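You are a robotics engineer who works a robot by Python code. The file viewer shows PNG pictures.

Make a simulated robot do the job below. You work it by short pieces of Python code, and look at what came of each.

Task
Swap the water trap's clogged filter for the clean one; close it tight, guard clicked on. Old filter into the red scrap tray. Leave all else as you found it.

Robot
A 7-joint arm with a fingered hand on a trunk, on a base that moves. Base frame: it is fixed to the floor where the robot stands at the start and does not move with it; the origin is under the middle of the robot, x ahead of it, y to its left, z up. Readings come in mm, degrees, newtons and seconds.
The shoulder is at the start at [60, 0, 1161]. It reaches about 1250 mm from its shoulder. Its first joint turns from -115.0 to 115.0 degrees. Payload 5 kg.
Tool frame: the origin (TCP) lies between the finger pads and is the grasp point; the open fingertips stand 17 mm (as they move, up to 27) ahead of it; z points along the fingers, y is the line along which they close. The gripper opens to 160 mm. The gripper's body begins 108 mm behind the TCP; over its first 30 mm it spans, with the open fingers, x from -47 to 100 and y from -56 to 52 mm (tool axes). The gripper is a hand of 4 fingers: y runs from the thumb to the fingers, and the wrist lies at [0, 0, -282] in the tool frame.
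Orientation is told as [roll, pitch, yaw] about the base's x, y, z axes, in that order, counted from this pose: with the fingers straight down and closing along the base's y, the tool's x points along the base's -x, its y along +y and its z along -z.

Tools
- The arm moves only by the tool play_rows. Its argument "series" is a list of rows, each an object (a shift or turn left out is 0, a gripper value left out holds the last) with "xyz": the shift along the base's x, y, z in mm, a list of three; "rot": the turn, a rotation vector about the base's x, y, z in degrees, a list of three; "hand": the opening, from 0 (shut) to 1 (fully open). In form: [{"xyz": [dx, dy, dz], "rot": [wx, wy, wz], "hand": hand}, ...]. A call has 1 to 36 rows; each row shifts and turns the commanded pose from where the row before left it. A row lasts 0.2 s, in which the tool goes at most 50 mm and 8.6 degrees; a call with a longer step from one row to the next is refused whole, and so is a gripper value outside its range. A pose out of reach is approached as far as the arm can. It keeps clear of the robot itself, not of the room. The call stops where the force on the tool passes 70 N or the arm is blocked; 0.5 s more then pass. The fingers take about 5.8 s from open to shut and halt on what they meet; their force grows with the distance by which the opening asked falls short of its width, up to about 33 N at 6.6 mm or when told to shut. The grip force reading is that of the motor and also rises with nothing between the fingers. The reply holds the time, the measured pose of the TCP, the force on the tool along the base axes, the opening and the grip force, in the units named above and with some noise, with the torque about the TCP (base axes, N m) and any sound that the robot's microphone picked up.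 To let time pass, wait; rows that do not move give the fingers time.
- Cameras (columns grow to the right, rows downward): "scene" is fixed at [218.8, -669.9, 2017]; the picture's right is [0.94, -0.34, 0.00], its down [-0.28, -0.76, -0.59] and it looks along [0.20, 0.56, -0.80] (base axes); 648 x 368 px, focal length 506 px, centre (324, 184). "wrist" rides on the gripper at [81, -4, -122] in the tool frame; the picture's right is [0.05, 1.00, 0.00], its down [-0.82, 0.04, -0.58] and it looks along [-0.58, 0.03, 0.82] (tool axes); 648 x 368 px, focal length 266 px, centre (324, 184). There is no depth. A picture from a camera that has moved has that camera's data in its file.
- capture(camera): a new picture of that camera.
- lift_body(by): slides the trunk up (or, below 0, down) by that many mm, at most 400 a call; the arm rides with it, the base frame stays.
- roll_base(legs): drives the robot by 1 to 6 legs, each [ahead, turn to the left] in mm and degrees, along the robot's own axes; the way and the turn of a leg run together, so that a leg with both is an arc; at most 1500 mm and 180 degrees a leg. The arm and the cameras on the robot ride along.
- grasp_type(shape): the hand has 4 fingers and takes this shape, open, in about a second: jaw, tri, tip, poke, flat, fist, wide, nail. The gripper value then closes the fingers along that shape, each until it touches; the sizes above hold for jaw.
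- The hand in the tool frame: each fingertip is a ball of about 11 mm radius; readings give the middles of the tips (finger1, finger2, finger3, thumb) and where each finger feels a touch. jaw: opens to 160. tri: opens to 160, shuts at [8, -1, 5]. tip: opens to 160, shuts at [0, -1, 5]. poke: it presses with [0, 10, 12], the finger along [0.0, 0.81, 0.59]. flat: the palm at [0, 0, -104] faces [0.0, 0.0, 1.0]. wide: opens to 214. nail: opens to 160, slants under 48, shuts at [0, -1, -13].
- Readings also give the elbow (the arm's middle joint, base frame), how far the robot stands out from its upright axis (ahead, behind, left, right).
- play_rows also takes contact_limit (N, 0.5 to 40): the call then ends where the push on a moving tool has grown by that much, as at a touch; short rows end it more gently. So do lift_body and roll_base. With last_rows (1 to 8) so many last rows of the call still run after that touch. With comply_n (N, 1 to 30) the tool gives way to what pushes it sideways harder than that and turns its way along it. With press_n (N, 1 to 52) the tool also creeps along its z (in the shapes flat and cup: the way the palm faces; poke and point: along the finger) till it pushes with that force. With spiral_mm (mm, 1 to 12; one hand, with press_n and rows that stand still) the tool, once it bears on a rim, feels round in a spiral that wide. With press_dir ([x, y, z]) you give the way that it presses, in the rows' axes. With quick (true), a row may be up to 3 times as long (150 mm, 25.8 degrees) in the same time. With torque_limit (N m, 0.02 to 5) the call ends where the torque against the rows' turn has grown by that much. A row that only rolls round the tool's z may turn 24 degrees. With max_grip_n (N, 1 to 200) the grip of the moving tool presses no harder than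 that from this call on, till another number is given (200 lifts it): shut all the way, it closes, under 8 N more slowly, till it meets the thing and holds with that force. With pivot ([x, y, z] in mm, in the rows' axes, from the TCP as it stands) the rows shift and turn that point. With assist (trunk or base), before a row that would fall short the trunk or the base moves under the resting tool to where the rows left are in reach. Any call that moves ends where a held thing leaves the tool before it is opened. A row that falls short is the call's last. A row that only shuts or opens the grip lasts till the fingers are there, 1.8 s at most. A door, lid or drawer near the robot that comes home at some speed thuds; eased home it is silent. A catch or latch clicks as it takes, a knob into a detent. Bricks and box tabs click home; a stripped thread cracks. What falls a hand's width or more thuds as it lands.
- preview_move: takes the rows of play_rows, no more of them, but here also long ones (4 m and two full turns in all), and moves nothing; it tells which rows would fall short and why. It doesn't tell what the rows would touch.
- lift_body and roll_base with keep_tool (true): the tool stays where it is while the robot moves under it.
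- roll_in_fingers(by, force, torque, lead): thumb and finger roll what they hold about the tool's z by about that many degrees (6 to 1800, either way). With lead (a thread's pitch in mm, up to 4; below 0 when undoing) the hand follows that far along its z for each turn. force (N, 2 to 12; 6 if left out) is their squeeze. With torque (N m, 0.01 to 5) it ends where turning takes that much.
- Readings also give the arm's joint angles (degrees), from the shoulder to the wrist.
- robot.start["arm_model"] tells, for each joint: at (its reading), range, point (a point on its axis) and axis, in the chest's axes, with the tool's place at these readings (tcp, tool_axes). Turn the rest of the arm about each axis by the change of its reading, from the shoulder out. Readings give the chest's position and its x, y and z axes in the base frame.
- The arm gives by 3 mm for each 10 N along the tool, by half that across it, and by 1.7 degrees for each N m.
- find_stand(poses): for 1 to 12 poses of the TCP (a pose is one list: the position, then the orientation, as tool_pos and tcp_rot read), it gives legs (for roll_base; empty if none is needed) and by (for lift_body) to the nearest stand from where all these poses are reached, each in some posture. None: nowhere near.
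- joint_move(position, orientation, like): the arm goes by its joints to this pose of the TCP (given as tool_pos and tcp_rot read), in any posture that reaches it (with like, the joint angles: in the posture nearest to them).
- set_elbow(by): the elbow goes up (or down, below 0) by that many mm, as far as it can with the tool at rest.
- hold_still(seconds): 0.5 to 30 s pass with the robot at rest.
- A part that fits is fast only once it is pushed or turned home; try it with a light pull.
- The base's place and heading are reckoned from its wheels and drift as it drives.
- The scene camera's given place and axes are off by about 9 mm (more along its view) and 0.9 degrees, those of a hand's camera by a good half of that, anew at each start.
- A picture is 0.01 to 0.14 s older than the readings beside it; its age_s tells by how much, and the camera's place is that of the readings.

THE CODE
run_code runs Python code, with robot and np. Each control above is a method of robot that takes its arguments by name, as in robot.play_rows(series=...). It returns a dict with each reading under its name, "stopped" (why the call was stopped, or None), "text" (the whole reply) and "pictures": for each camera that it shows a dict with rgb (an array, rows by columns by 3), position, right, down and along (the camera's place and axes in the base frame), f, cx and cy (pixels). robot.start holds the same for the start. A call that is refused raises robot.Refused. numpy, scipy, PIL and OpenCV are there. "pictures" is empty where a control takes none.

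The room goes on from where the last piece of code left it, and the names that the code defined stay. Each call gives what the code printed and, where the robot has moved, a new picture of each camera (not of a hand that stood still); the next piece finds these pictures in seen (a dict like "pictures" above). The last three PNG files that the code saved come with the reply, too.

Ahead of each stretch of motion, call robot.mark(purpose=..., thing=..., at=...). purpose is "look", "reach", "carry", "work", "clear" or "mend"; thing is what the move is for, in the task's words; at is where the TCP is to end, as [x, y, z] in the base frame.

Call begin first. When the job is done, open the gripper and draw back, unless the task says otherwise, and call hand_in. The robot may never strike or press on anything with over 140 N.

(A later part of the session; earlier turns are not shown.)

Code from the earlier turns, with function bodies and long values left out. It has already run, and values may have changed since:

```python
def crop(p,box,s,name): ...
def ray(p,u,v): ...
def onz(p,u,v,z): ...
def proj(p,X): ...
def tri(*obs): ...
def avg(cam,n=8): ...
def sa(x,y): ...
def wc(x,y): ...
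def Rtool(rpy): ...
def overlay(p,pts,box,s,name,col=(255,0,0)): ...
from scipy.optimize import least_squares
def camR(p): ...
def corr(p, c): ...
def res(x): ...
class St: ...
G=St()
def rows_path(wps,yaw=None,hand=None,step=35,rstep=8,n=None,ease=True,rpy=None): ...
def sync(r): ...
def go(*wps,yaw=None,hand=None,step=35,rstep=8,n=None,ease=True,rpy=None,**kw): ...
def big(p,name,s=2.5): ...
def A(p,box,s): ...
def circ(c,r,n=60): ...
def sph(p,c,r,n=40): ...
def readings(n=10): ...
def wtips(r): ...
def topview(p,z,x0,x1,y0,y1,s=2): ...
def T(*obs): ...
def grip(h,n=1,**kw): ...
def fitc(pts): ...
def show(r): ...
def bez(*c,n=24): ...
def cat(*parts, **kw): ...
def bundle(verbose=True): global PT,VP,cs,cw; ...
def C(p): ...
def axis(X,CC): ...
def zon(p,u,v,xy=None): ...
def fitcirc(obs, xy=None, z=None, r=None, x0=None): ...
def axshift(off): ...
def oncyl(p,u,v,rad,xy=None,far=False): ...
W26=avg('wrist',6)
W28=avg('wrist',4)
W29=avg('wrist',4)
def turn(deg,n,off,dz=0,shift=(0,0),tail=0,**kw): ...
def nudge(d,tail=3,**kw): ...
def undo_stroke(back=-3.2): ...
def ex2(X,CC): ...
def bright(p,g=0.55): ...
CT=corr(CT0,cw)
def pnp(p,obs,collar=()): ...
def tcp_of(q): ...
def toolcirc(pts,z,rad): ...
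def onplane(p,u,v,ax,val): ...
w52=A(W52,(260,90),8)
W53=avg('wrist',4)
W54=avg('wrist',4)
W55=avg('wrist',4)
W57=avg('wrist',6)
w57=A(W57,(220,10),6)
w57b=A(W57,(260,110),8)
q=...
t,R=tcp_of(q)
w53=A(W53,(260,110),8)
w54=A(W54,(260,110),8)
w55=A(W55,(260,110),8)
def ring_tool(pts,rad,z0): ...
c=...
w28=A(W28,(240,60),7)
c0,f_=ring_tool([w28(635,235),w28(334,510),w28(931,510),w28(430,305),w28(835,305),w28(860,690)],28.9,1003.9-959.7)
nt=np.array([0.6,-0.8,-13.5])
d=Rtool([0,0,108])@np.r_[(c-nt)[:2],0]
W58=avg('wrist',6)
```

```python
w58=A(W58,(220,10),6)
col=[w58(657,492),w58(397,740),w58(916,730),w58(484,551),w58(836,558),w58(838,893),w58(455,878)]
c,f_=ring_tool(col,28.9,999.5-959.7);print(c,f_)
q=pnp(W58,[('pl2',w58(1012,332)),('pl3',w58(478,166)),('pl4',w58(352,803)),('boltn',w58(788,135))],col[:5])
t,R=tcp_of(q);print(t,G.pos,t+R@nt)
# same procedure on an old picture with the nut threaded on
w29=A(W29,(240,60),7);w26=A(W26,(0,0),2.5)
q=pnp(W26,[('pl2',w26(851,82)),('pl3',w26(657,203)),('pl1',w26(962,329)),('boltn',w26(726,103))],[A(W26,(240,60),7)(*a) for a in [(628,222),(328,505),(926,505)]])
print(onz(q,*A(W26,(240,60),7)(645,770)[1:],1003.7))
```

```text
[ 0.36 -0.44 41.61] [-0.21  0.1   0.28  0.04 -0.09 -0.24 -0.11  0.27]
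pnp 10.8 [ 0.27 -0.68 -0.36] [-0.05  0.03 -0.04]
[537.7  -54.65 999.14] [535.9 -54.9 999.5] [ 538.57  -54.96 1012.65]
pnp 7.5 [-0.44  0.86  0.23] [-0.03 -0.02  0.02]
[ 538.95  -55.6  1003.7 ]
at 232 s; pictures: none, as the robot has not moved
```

```python
p=G.pos+[0.3,-0.7,0]
r=go([p[0],p[1],999],[p[0],p[1],988],step=1,ease=False,contact_limit=2)
W59=avg('wrist',6);crop(bright(W59,.75),(220,10,440,220),6,'a.png');crop(bright(W59,.75),(260,110,400,230),8,'b.png')
```

```text
{'stopped': "stopped in row 10: the force on the tool changed by as much as was asked; the commanded pose now lies on the row's line, as far along as the tool got", 'clock': 234.1, 'tool_pos': [537.5, -54.7, 993.1], 'tcp_rot': [-0.3, 0.1, 108.0], 'contact_force': [-0.3, -0.1, 0.4], 'torque': [0.06, -0.03, 0.01], 'opening': 26.7, 'gripper_force': 6.1}
    fingertips: [[29.8, 95.5, 3.9], [0.3, 22.9, -11.7], [-29.5, 95.3, 5.0], [0.0, -27.1, -14.5]] | touch: [-, [0.6, 13.2, -12.3], -, [-0.3, -16.3, -12.9]] | joint angles: [63.8, 35.0, 70.1, 128.9, -46.7, 48.0, -160.4] | joints allow a turn about the tool's z of: [360.0, -30.0] | stopped in row 10: the force on the tool changed by as much as was asked; the commanded pose now lies on the row's line, as far along as the tool got
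at 234 s; pictures: scene, wrist, a.png, b.png
```

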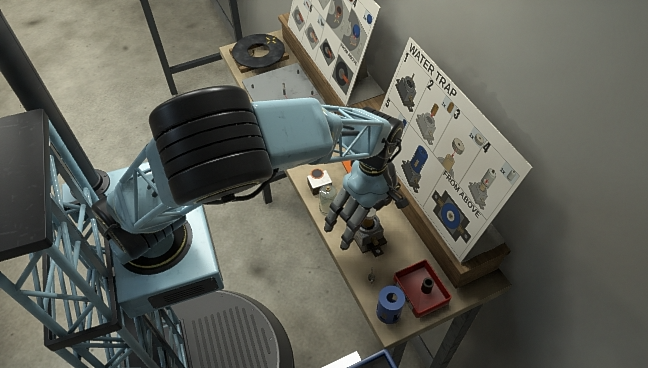

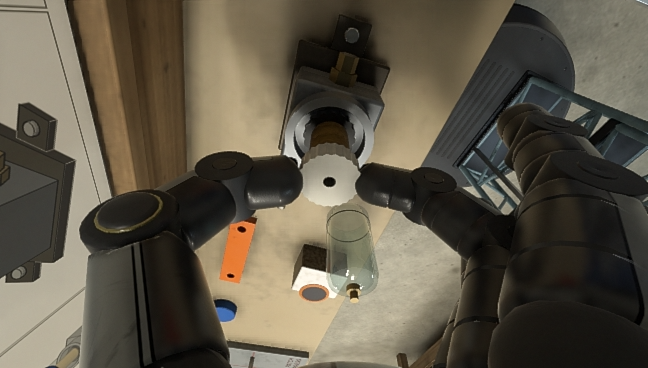

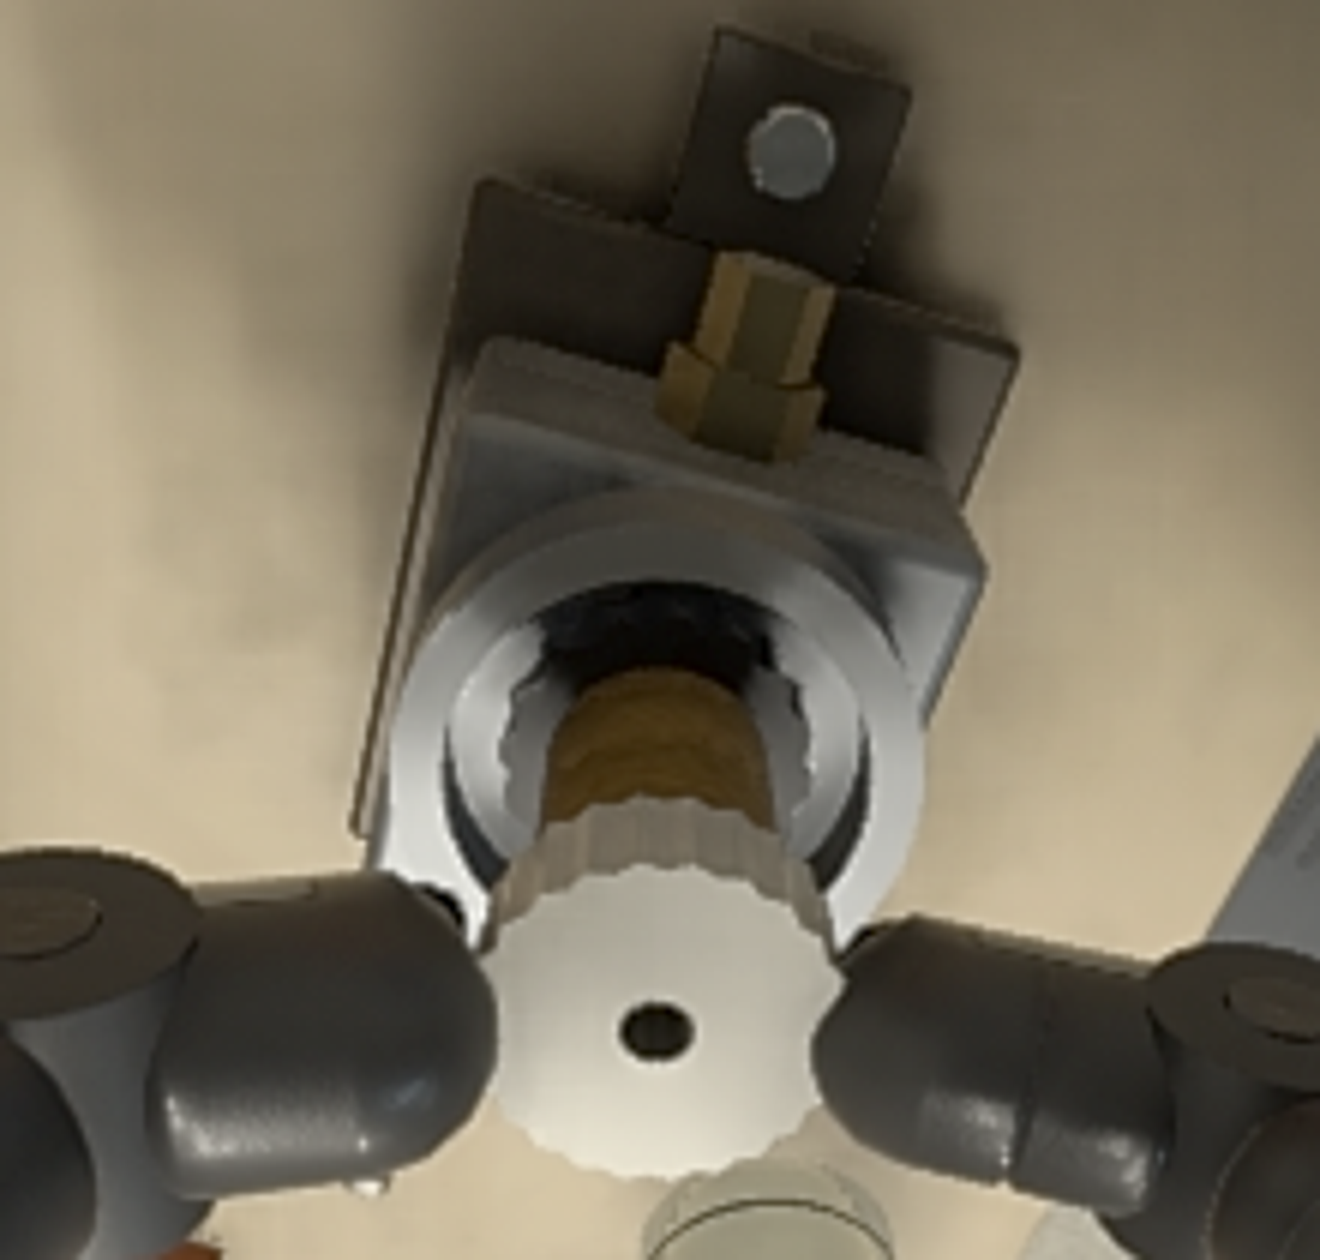

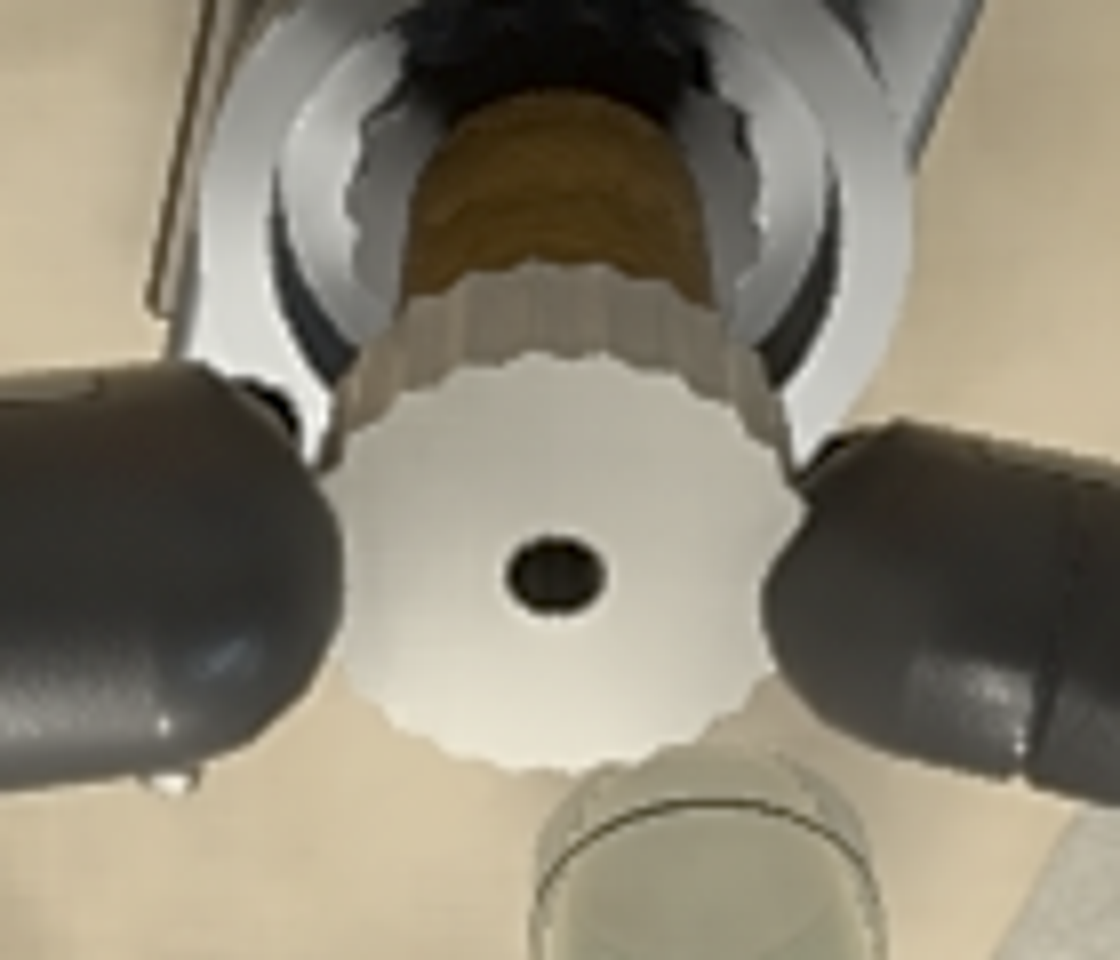

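```python
robot.mark(purpose='work',thing='filter nut',at=[538.7,-55.3,1002])
r=turn(-42,6,(0.7,-0.8),press_n=2,torque_limit=0.15)
W60=avg('wrist',4);crop(bright(W60,.75),(260,110,400,230),8,'a.png')
```

```text
{'stopped': None, 'clock': 235.8, 'tool_pos': [537.9, -54.2, 993.0], 'tcp_rot': [-0.3, 0.2, 66.0], 'contact_force': [-0.4, 0.2, 0.8], 'torque': [-0.02, -0.02, -0.01], 'opening': 26.2, 'gripper_force': 6.2}
    fingertips: [[29.8, 95.5, 3.9], [0.3, 22.9, -11.7], [-29.5, 95.3, 5.0], [0.0, -27.1, -14.5]] | touch: [-, [-0.5, 13.9, -11.7], -, [0.6, -16.1, -13.1]] | joint angles: [57.5, 28.1, 60.4, 128.9, -37.5, 42.6, -126.8] | joints allow a turn about the tool's z of: [360.0, -70.0]
    cmd [538.03 -54.15 993.  ] 66.0
at 236 s; pictures: scene, wrist, a.png
```

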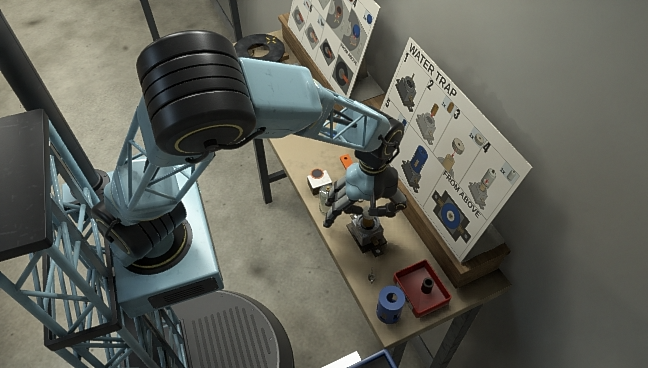

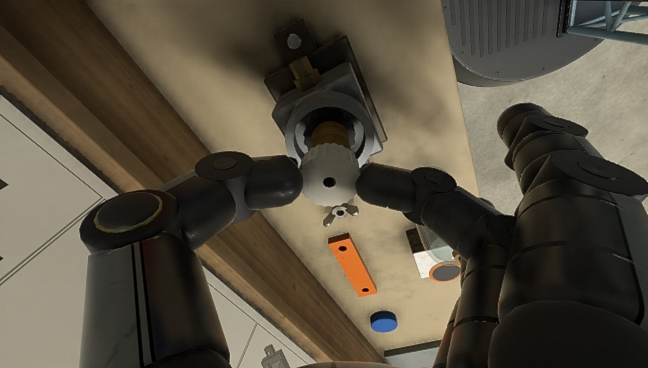

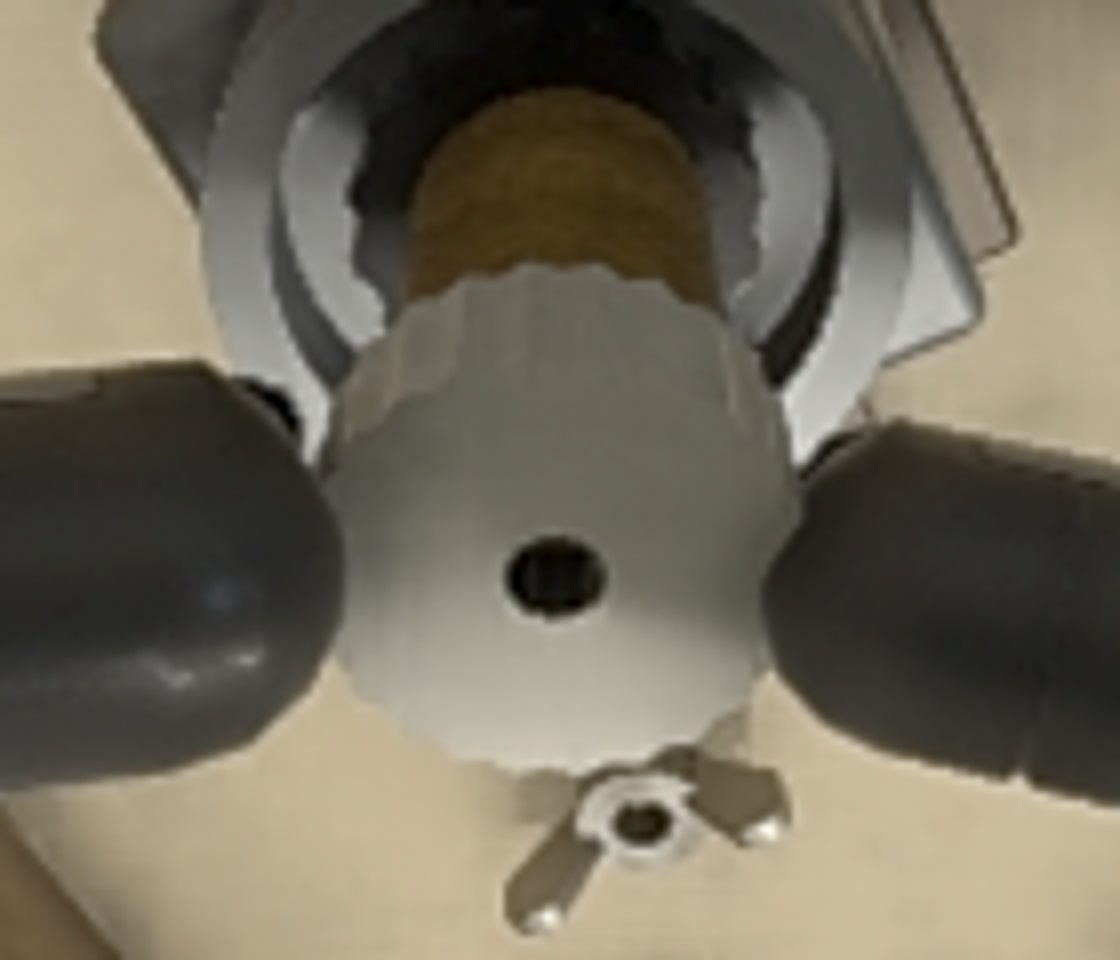

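```python
r=grip(0.27,1)
W61=avg('wrist',4)
r=go([539.6,-55.6,1005],step=8)
r=robot.grasp_type(shape='jaw');show(r)
r=grip(0.26,3)
W62=avg('wrist',4);crop(bright(W61,.75),(260,110,400,230),8,'a.png');crop(bright(W62,.75),(240,60,420,220),7,'b.png')
```

```text
{'stopped': None, 'clock': 237.5, 'tool_pos': [538.7, -55.2, 991.4], 'tcp_rot': [-0.3, 0.2, 66.0], 'contact_force': [0.2, 0.2, -0.2], 'torque': [0.01, 0.0, 0.02], 'opening': 42.2, 'gripper_force': 0.1}
    mean force: [-0.12, 0.12, 0.83] | fingertips: [[29.7, 121.8, -11.5], [0.1, 31.9, -11.8], [-30.3, 124.6, -15.3], [0.3, -34.6, -14.0]] | joint angles: [57.4, 28.1, 60.3, 128.9, -37.7, 42.5, -126.8] | joints allow a turn about the tool's z of: [360.0, -70.0]
{'stopped': None, 'clock': 238.5, 'tool_pos': [539.4, -57.1, 1004.6], 'tcp_rot': [-0.5, 0.1, 65.9], 'contact_force': [0.1, -0.2, 0.7], 'torque': [0.03, 0.01, -0.01], 'opening': 42.2, 'gripper_force': 0.1}
    fingertips: [[30.2, 125.2, -14.7], [0.1, 31.9, -11.8], [-29.6, 124.1, -13.5], [0.3, -34.6, -14.0]] | joint angles: [59.0, 27.2, 62.0, 128.3, -36.0, 43.8, -128.4] | joints allow a turn about the tool's z of: [360.0, -70.0]
{'stopped': None, 'clock': 239.4, 'tool_pos': [539.3, -56.9, 1004.4], 'tcp_rot': [-0.3, 0.1, 66.1], 'contact_force': [-0.4, -0.7, 0.1], 'torque': [0.02, -0.03, 0.0], 'opening': 159.5, 'gripper_force': 0.1}
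    fingertips: [[30.5, 92.2, 5.8], [0.1, 89.8, 7.0], [-29.9, 91.6, 6.3], [-0.6, -89.6, 6.0]] | joint angles: [59.0, 27.2, 61.9, 128.3, -36.0, 43.8, -128.4]
{'stopped': None, 'clock': 242.6, 'tool_pos': [539.3, -57.0, 1004.5], 'tcp_rot': [-0.3, 0.1, 66.1], 'contact_force': [0.5, 0.6, -0.3], 'torque': [-0.03, 0.01, -0.02], 'opening': 43.1, 'gripper_force': 0.0}
    mean force: [-0.03, -0.06, 0.08] | fingertips: [[30.0, 30.3, 6.5], [0.1, 31.2, 7.1], [-30.7, 31.1, 5.5], [0.3, -34.3, 4.1]] | joint angles: [59.0, 27.2, 61.9, 128.3, -36.0, 43.8, -128.4] | joints allow a turn about the tool's z of: [360.0, -70.0]
at 243 s; pictures: scene, wrist, a.png, b.png
```

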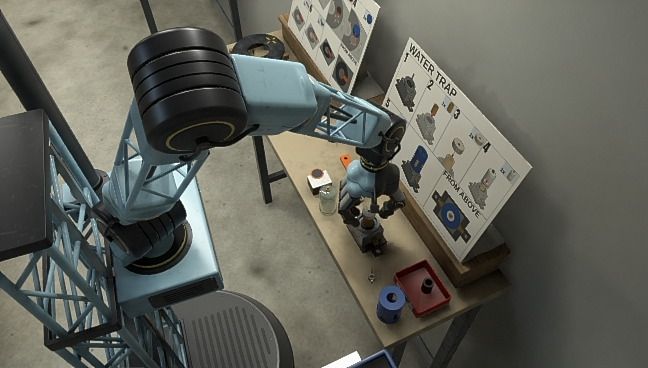

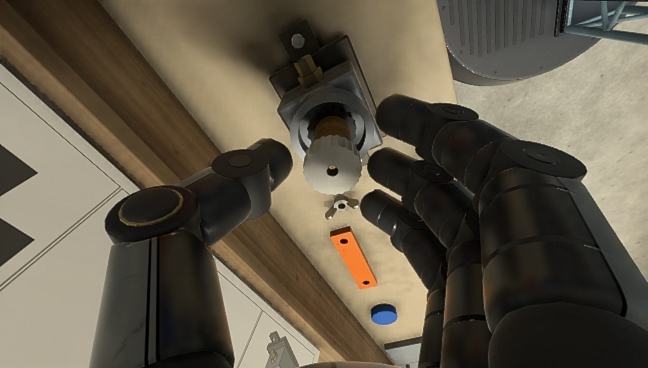

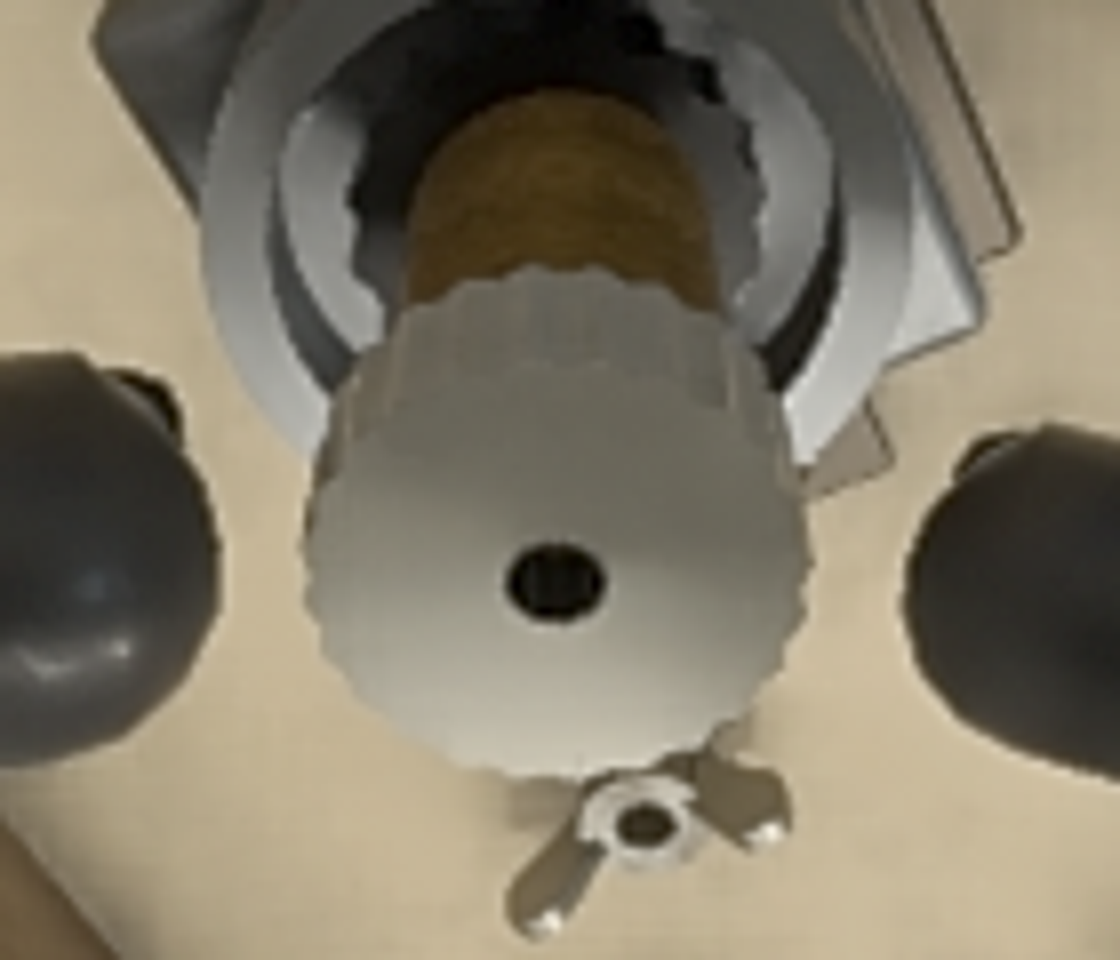

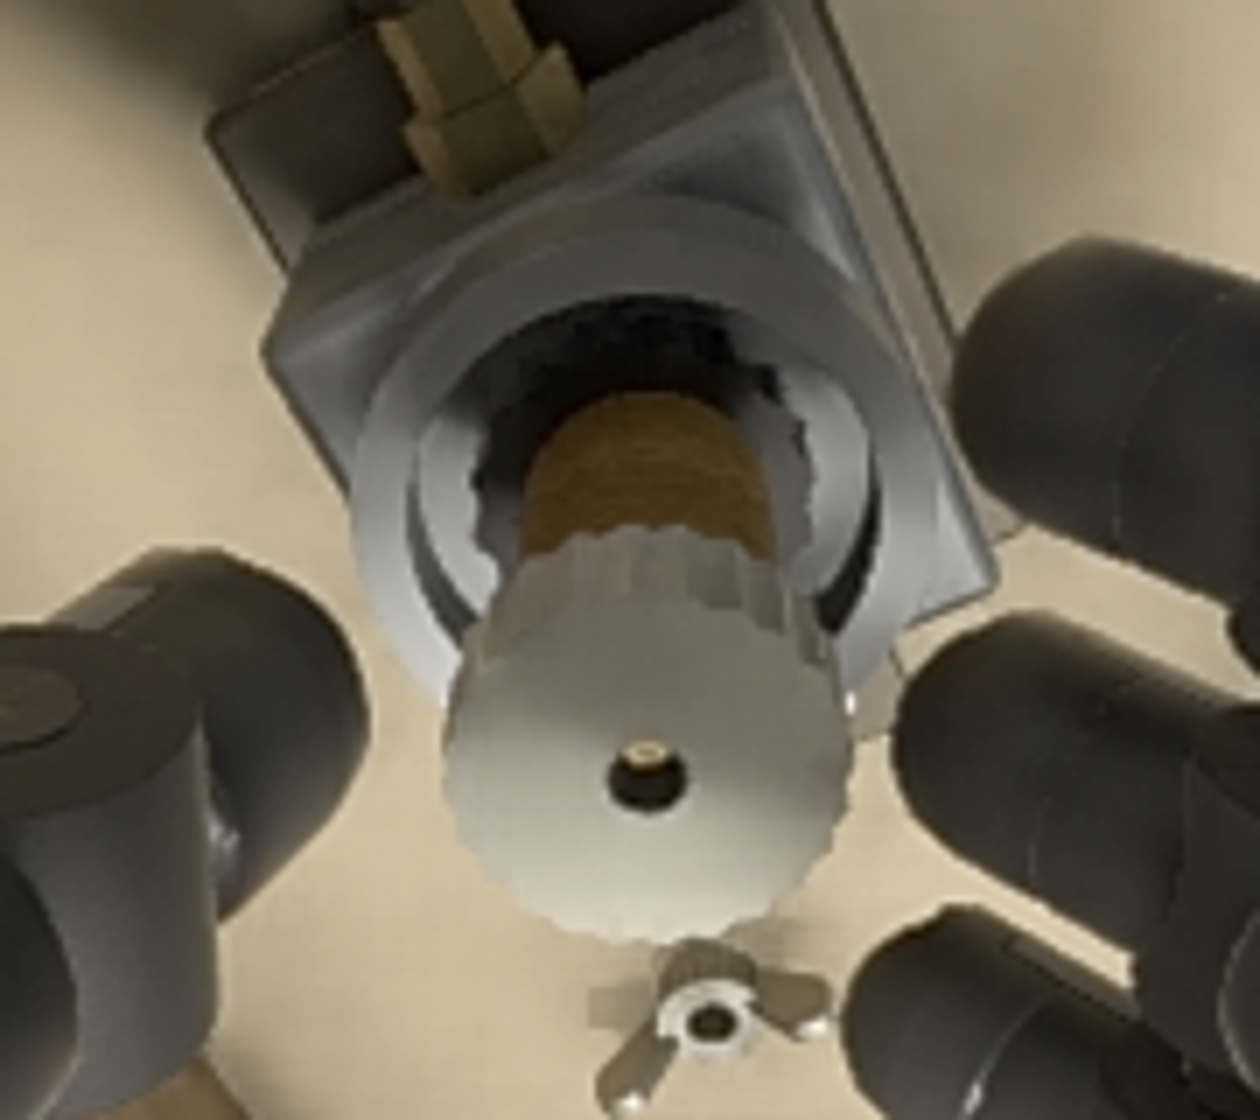

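```python
G.pos=np.array([539.5,-56.3,1004.6])
r=grip(0.11,2,max_grip_n=8)
W63=avg('wrist',4);crop(bright(W63,.75),(240,60,420,220),7,'a.png')
```

```text
{'stopped': None, 'clock': 244.1, 'tool_pos': [539.6, -57.1, 1004.4], 'tcp_rot': [-0.3, 0.1, 66.1], 'contact_force': [1.7, -0.5, 0.1], 'torque': [0.0, 0.04, 0.02], 'opening': 26.5, 'gripper_force': 8.0}
    mean force: [0.21, -0.09, 0.03] | fingertips: [[30.7, 19.6, 5.4], [0.2, 24.9, 7.2], [-29.8, 22.1, 4.7], [-0.2, -25.0, 3.5]] | touch: [-, [-0.3, 17.4, 6.7], -, [0.1, -13.8, 3.8]] | joint angles: [59.0, 27.2, 61.9, 128.2, -36.0, 43.9, -128.4] | joints allow a turn about the tool's z of: [360.0, -70.0]
at 244 s; pictures: scene, wrist, a.png
```

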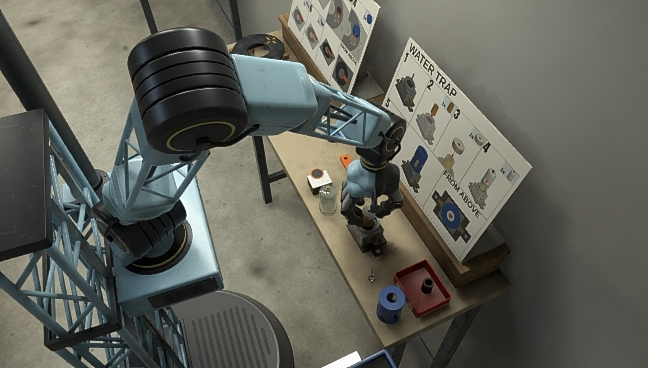

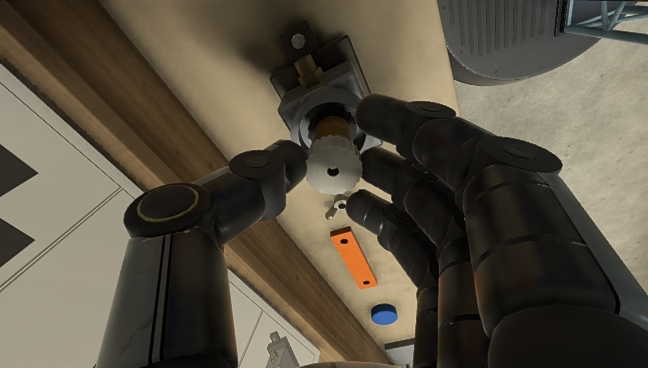

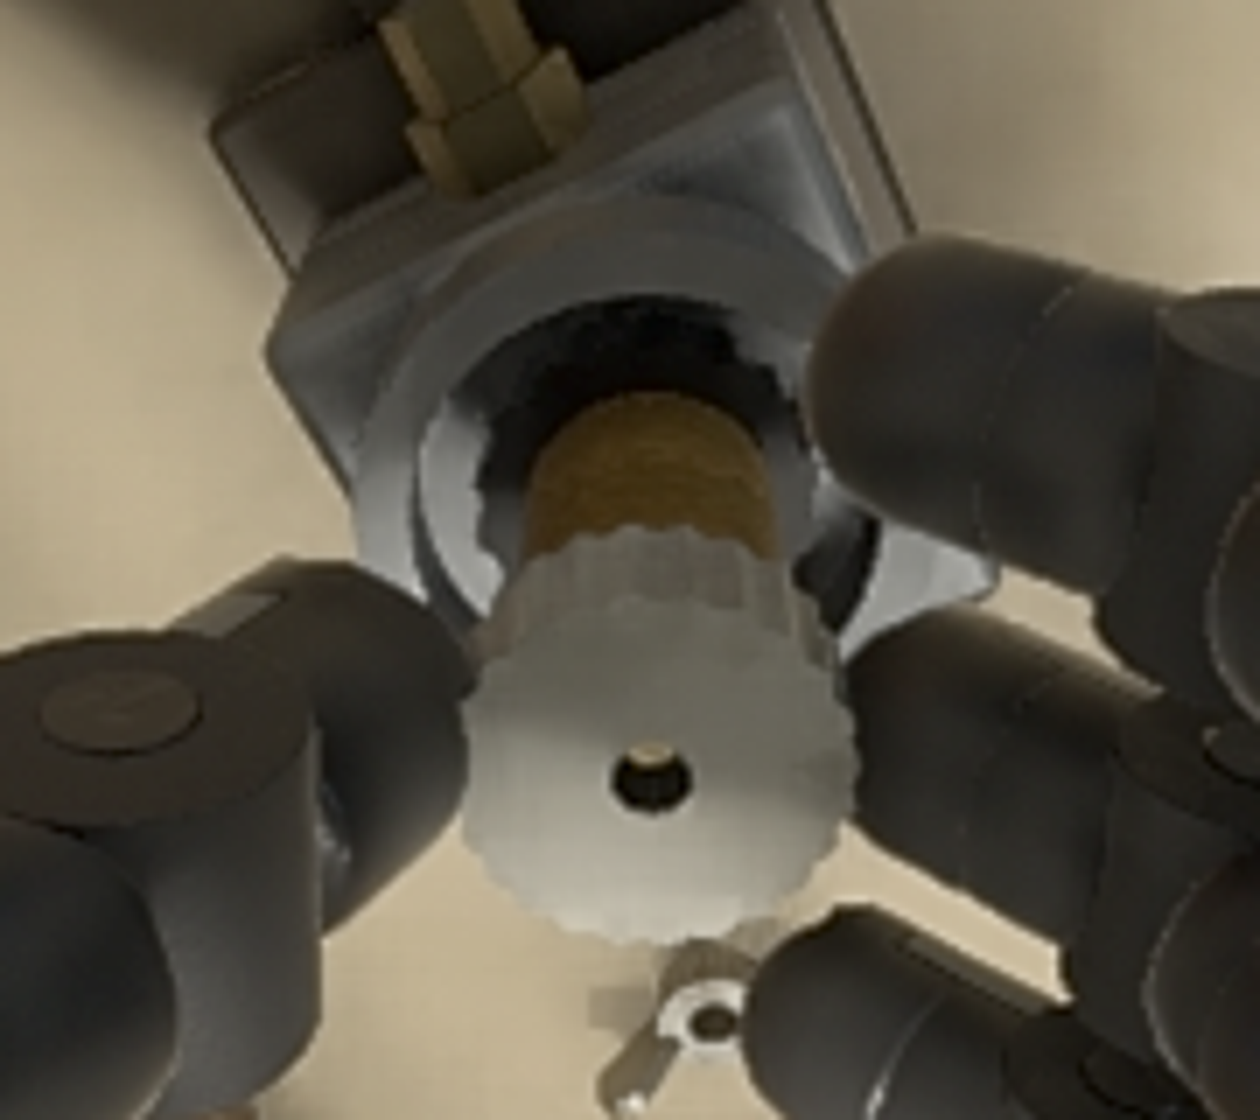

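```python
NO=(0,2.0)
r=turn(-322,18,NO,dz=-1.6,shift=(0.7,-0.2),tail=3,torque_limit=0.13,max_grip_n=10)
W64=avg('wrist',4);crop(bright(W64,.75),(240,60,420,220),7,'a.png')
```

```text
{'stopped': None, 'clock': 248.5, 'tool_pos': [541.2, -54.8, 1003.5], 'tcp_rot': [0.0, 0.3, 104.0], 'contact_force': [-0.6, -0.9, 5.1], 'torque': [0.01, 0.04, 0.06], 'opening': 22.2, 'gripper_force': 9.6}
    mean force: [-0.54, -1.86, 5.23] | fingertips: [[30.5, 16.9, 4.8], [-0.7, 26.3, 6.4], [-29.7, 18.2, 4.9], [-0.2, -23.2, 3.9]] | touch: [-, [0.1, 18.5, 7.8], -, [-0.1, -12.5, 4.1]] | joint angles: [-2.4, 15.6, -9.9, 128.0, 4.0, 36.4, 155.8] | joints allow a turn about the tool's z of: [70.0, -360.0]
    cmd [ 540.31  -55.2  1003.  ] -256.0
at 249 s; pictures: scene, wrist, a.png
```

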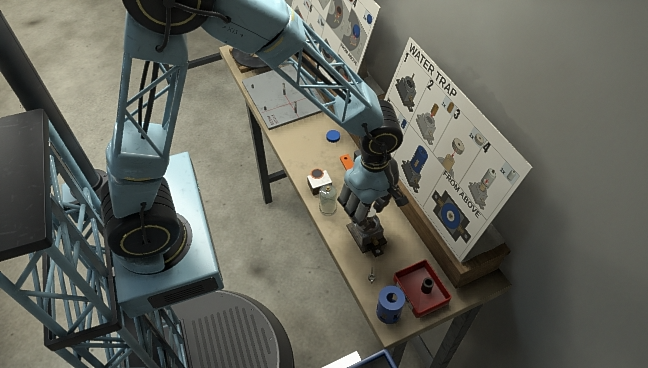

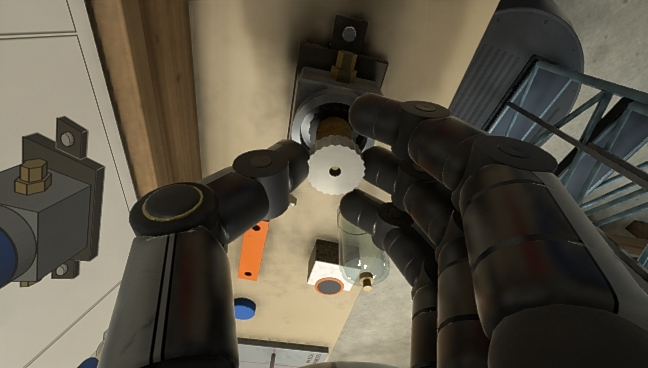

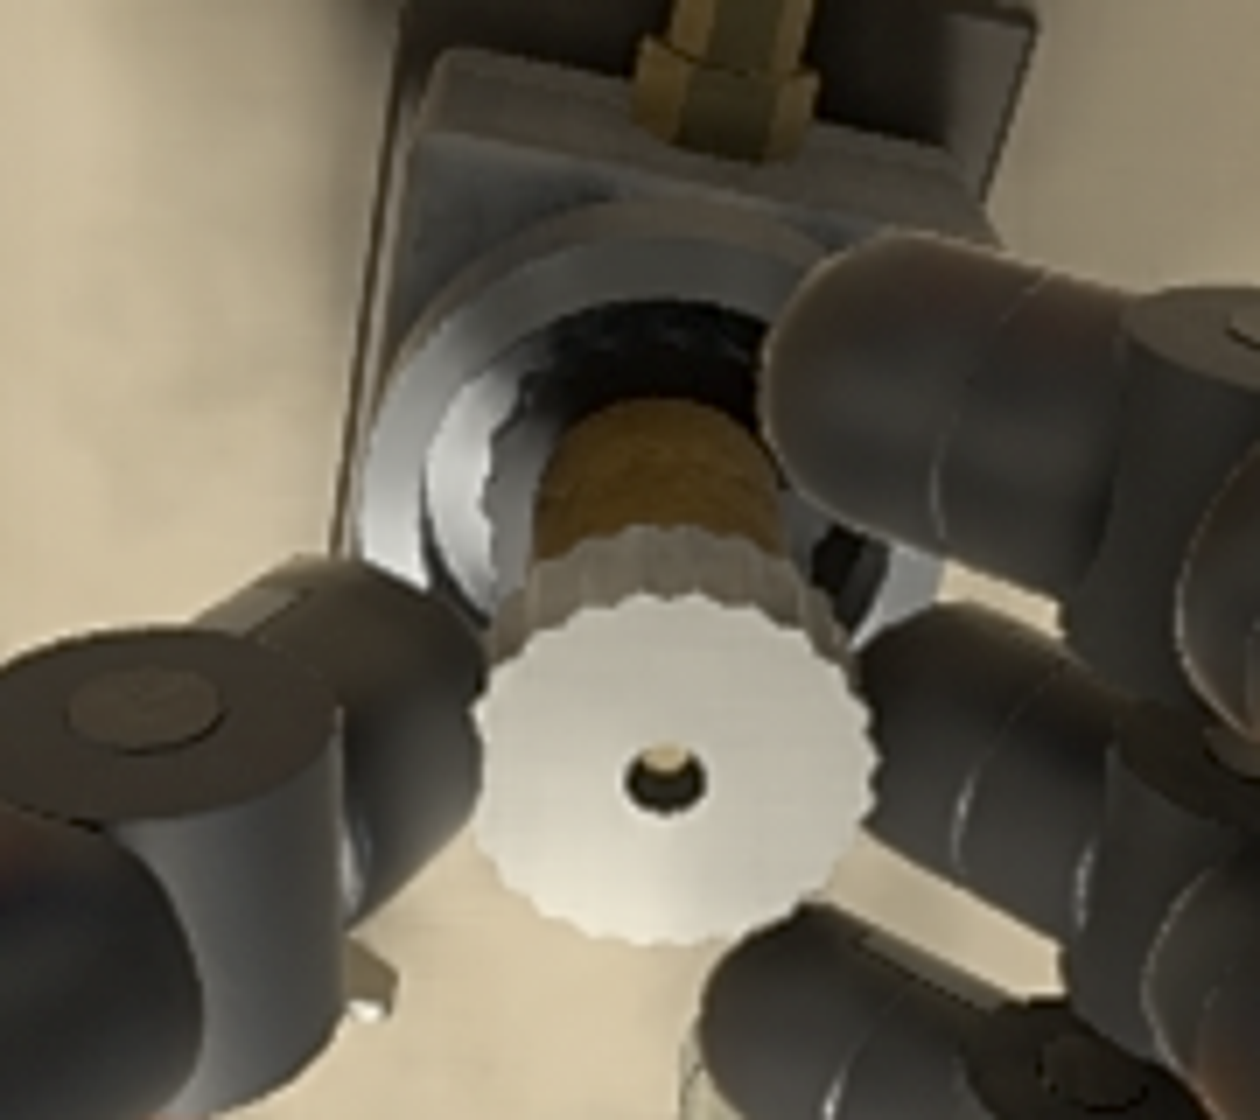

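```python
NO=(0,2.6)
def do_stroke(back=0.3,n=24,tl=0.13,gn=10):
    grip(0.28,1)
    turn(60-G.yaw,15,NO,dz=back,shift=axshift(NO))
    grip(0.11,2,max_grip_n=gn)
    return turn(-318,n,NO,dz=-1.2,tail=3,torque_limit=tl)
G.pos=G.pos+[0.7,0.3,0]
r=do_stroke(0.3,20)
W65=avg('wrist',4);crop(bright(W65,.75),(240,60,420,220),7,'a.png')
```

```text
{'stopped': None, 'clock': 250.7, 'tool_pos': [541.2, -54.8, 1004.0], 'tcp_rot': [-0.2, 0.4, 103.7], 'contact_force': [0.6, -0.4, -0.2], 'torque': [-0.04, -0.01, -0.01], 'opening': 43.9, 'gripper_force': 0.1}
    mean force: [0.1, -0.29, 0.39] | fingertips: [[30.2, 31.8, 5.2], [-0.1, 33.0, 5.1], [-30.1, 31.9, 6.6], [-0.6, -35.1, 3.6]] | joint angles: [-2.4, 15.5, -9.9, 128.0, 4.0, 36.5, 156.0] | joints allow a turn about the tool's z of: [70.0, -360.0]
{'stopped': None, 'clock': 254.5, 'tool_pos': [540.9, -55.2, 1001.6], 'tcp_rot': [-0.2, 0.5, 60.2], 'contact_force': [-0.4, 0.0, 0.4], 'torque': [0.0, 0.03, 0.02], 'opening': 43.9, 'gripper_force': 0.0}
    fingertips: [[29.5, 33.8, 5.4], [-0.1, 33.0, 5.1], [-30.1, 31.9, 6.6], [-0.6, -35.1, 3.6]] | joint angles: [55.0, 25.2, 56.9, 128.1, -32.7, 42.2, -125.7] | joints allow a turn about the tool's z of: [360.0, -80.0]
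    cmd [ 540.95  -56.6  1003.3 ] 60.0
{'stopped': None, 'clock': 256.0, 'tool_pos': [541.5, -56.6, 1000.6], 'tcp_rot': [-0.3, 0.3, 60.1], 'contact_force': [1.6, -0.5, -0.2], 'torque': [0.01, 0.06, -0.01], 'opening': 24.3, 'gripper_force': 9.6}
    mean force: [0.33, -0.16, 0.1] | fingertips: [[30.0, 18.6, 4.6], [0.0, 25.5, 5.8], [-30.2, 18.2, 5.8], [0.2, -22.7, 3.7]] | touch: [-, [-0.9, 17.6, 6.1], -, [0.6, -13.4, 3.5]] | joint angles: [54.9, 25.3, 56.7, 128.0, -32.7, 42.2, -125.6] | joints allow a turn about the tool's z of: [360.0, -80.0]
{'stopped': None, 'clock': 260.7, 'tool_pos': [542.5, -54.3, 1000.3], 'tcp_rot': [0.1, 0.2, 101.5], 'contact_force': [1.0, -0.2, 3.4], 'torque': [-0.03, -0.02, 0.01], 'opening': 23.1, 'gripper_force': 10.1}
    mean force: [1.52, 0.01, 3.41] | fingertips: [[30.1, 16.1, 5.3], [0.0, 25.5, 5.8], [-30.4, 16.8, 5.3], [0.2, -22.7, 3.7]] | touch: [-, [-1.0, 17.0, 6.4], -, [0.9, -13.4, 3.7]] | joint angles: [-3.8, 16.1, -11.6, 128.0, 5.3, 36.3, 156.9] | joints allow a turn about the tool's z of: [70.0, -360.0]
    cmd [ 541.24  -54.76 1002.1 ] -258.0
at 261 s; pictures: scene, wrist, a.png
```

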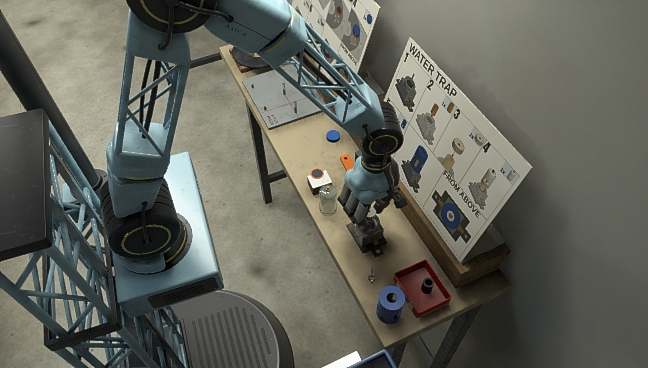

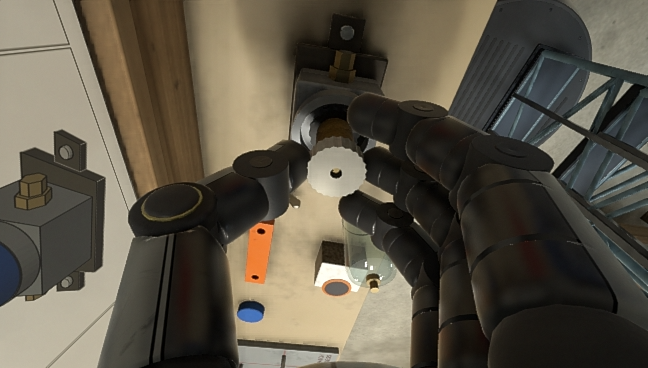

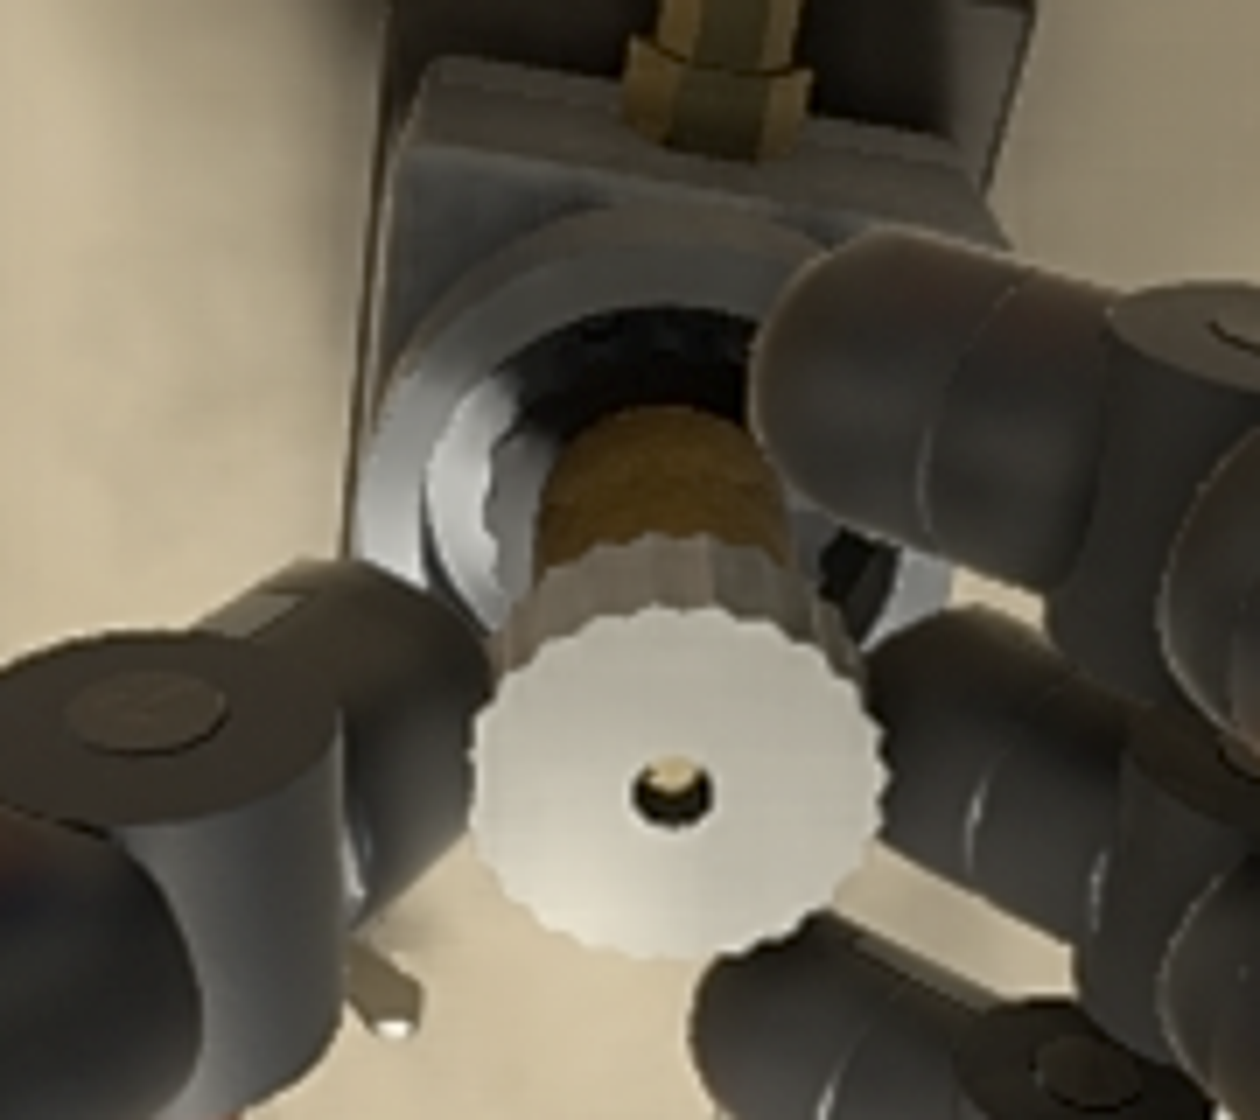

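```python
r=do_stroke(2.0,32,0.13,11)
W66=avg('wrist',4);crop(bright(W66,.75),(240,60,420,220),7,'a.png')
```

```text
{'stopped': None, 'clock': 262.4, 'tool_pos': [541.3, -53.9, 999.3], 'tcp_rot': [-0.1, 0.1, 102.0], 'contact_force': [0.1, -0.4, 0.4], 'torque': [-0.01, -0.02, 0.01], 'opening': 45.4, 'gripper_force': 0.1}
    mean force: [0.33, 0.11, 1.09] | fingertips: [[30.5, 31.1, 5.7], [-0.1, 32.5, 6.2], [-30.2, 33.1, 5.9], [0.3, -35.2, 4.4]] | joint angles: [-3.7, 16.1, -11.4, 128.1, 5.3, 36.1, 156.5] | joints allow a turn about the tool's z of: [70.0, -360.0]
{'stopped': None, 'clock': 266.2, 'tool_pos': [540.1, -57.0, 1000.9], 'tcp_rot': [-0.2, 0.1, 60.3], 'contact_force': [1.2, 0.3, -0.4], 'torque': [-0.01, 0.0, 0.0], 'opening': 45.2, 'gripper_force': 0.1}
    fingertips: [[30.1, 31.7, 5.9], [-0.6, 32.9, 7.2], [-30.2, 33.1, 5.9], [0.3, -35.2, 4.4]] | joint angles: [55.0, 25.2, 56.6, 128.1, -32.3, 42.0, -126.3] | joints allow a turn about the tool's z of: [360.0, -80.0]
    cmd [ 540.95  -56.6  1004.1 ] 60.0
{'stopped': None, 'clock': 267.9, 'tool_pos': [539.9, -57.0, 1001.5], 'tcp_rot': [-0.1, 0.1, 59.9], 'contact_force': [-0.7, -0.9, 0.4], 'torque': [0.0, -0.01, 0.03], 'opening': 26.1, 'gripper_force': 4.9}
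    mean force: [0.0, -0.03, 0.22] | fingertips: [[29.9, 19.0, 5.0], [0.7, 25.9, 7.3], [-30.0, 18.4, 4.5], [-0.3, -24.6, 4.3]] | touch: [-, [-1.5, 17.7, 7.5], -, [2.9, -13.5, 3.8]] | joint angles: [55.0, 25.1, 56.5, 128.1, -32.1, 42.0, -126.0] | joints allow a turn about the tool's z of: [360.0, -80.0]
{'stopped': None, 'clock': 275.1, 'tool_pos': [540.8, -53.9, 1001.3], 'tcp_rot': [-0.1, 0.1, 102.0], 'contact_force': [-1.9, -2.0, 0.5], 'torque': [0.0, -0.01, 0.01], 'opening': 22.6, 'gripper_force': 5.5}
    mean force: [0.12, -1.72, -0.3] | fingertips: [[29.9, 17.4, 5.2], [0.7, 25.9, 7.3], [-30.4, 18.4, 4.7], [0.1, -23.9, 3.8]] | touch: [-, [-1.0, 17.8, 6.5], -, [2.0, -12.7, 4.2]] | joint angles: [-3.8, 15.8, -11.5, 128.1, 5.2, 36.4, 156.5] | joints allow a turn about the tool's z of: [70.0, -360.0]
    cmd [ 541.24  -54.76 1002.9 ] -258.0
at 275 s; pictures: scene, wrist, a.png
```

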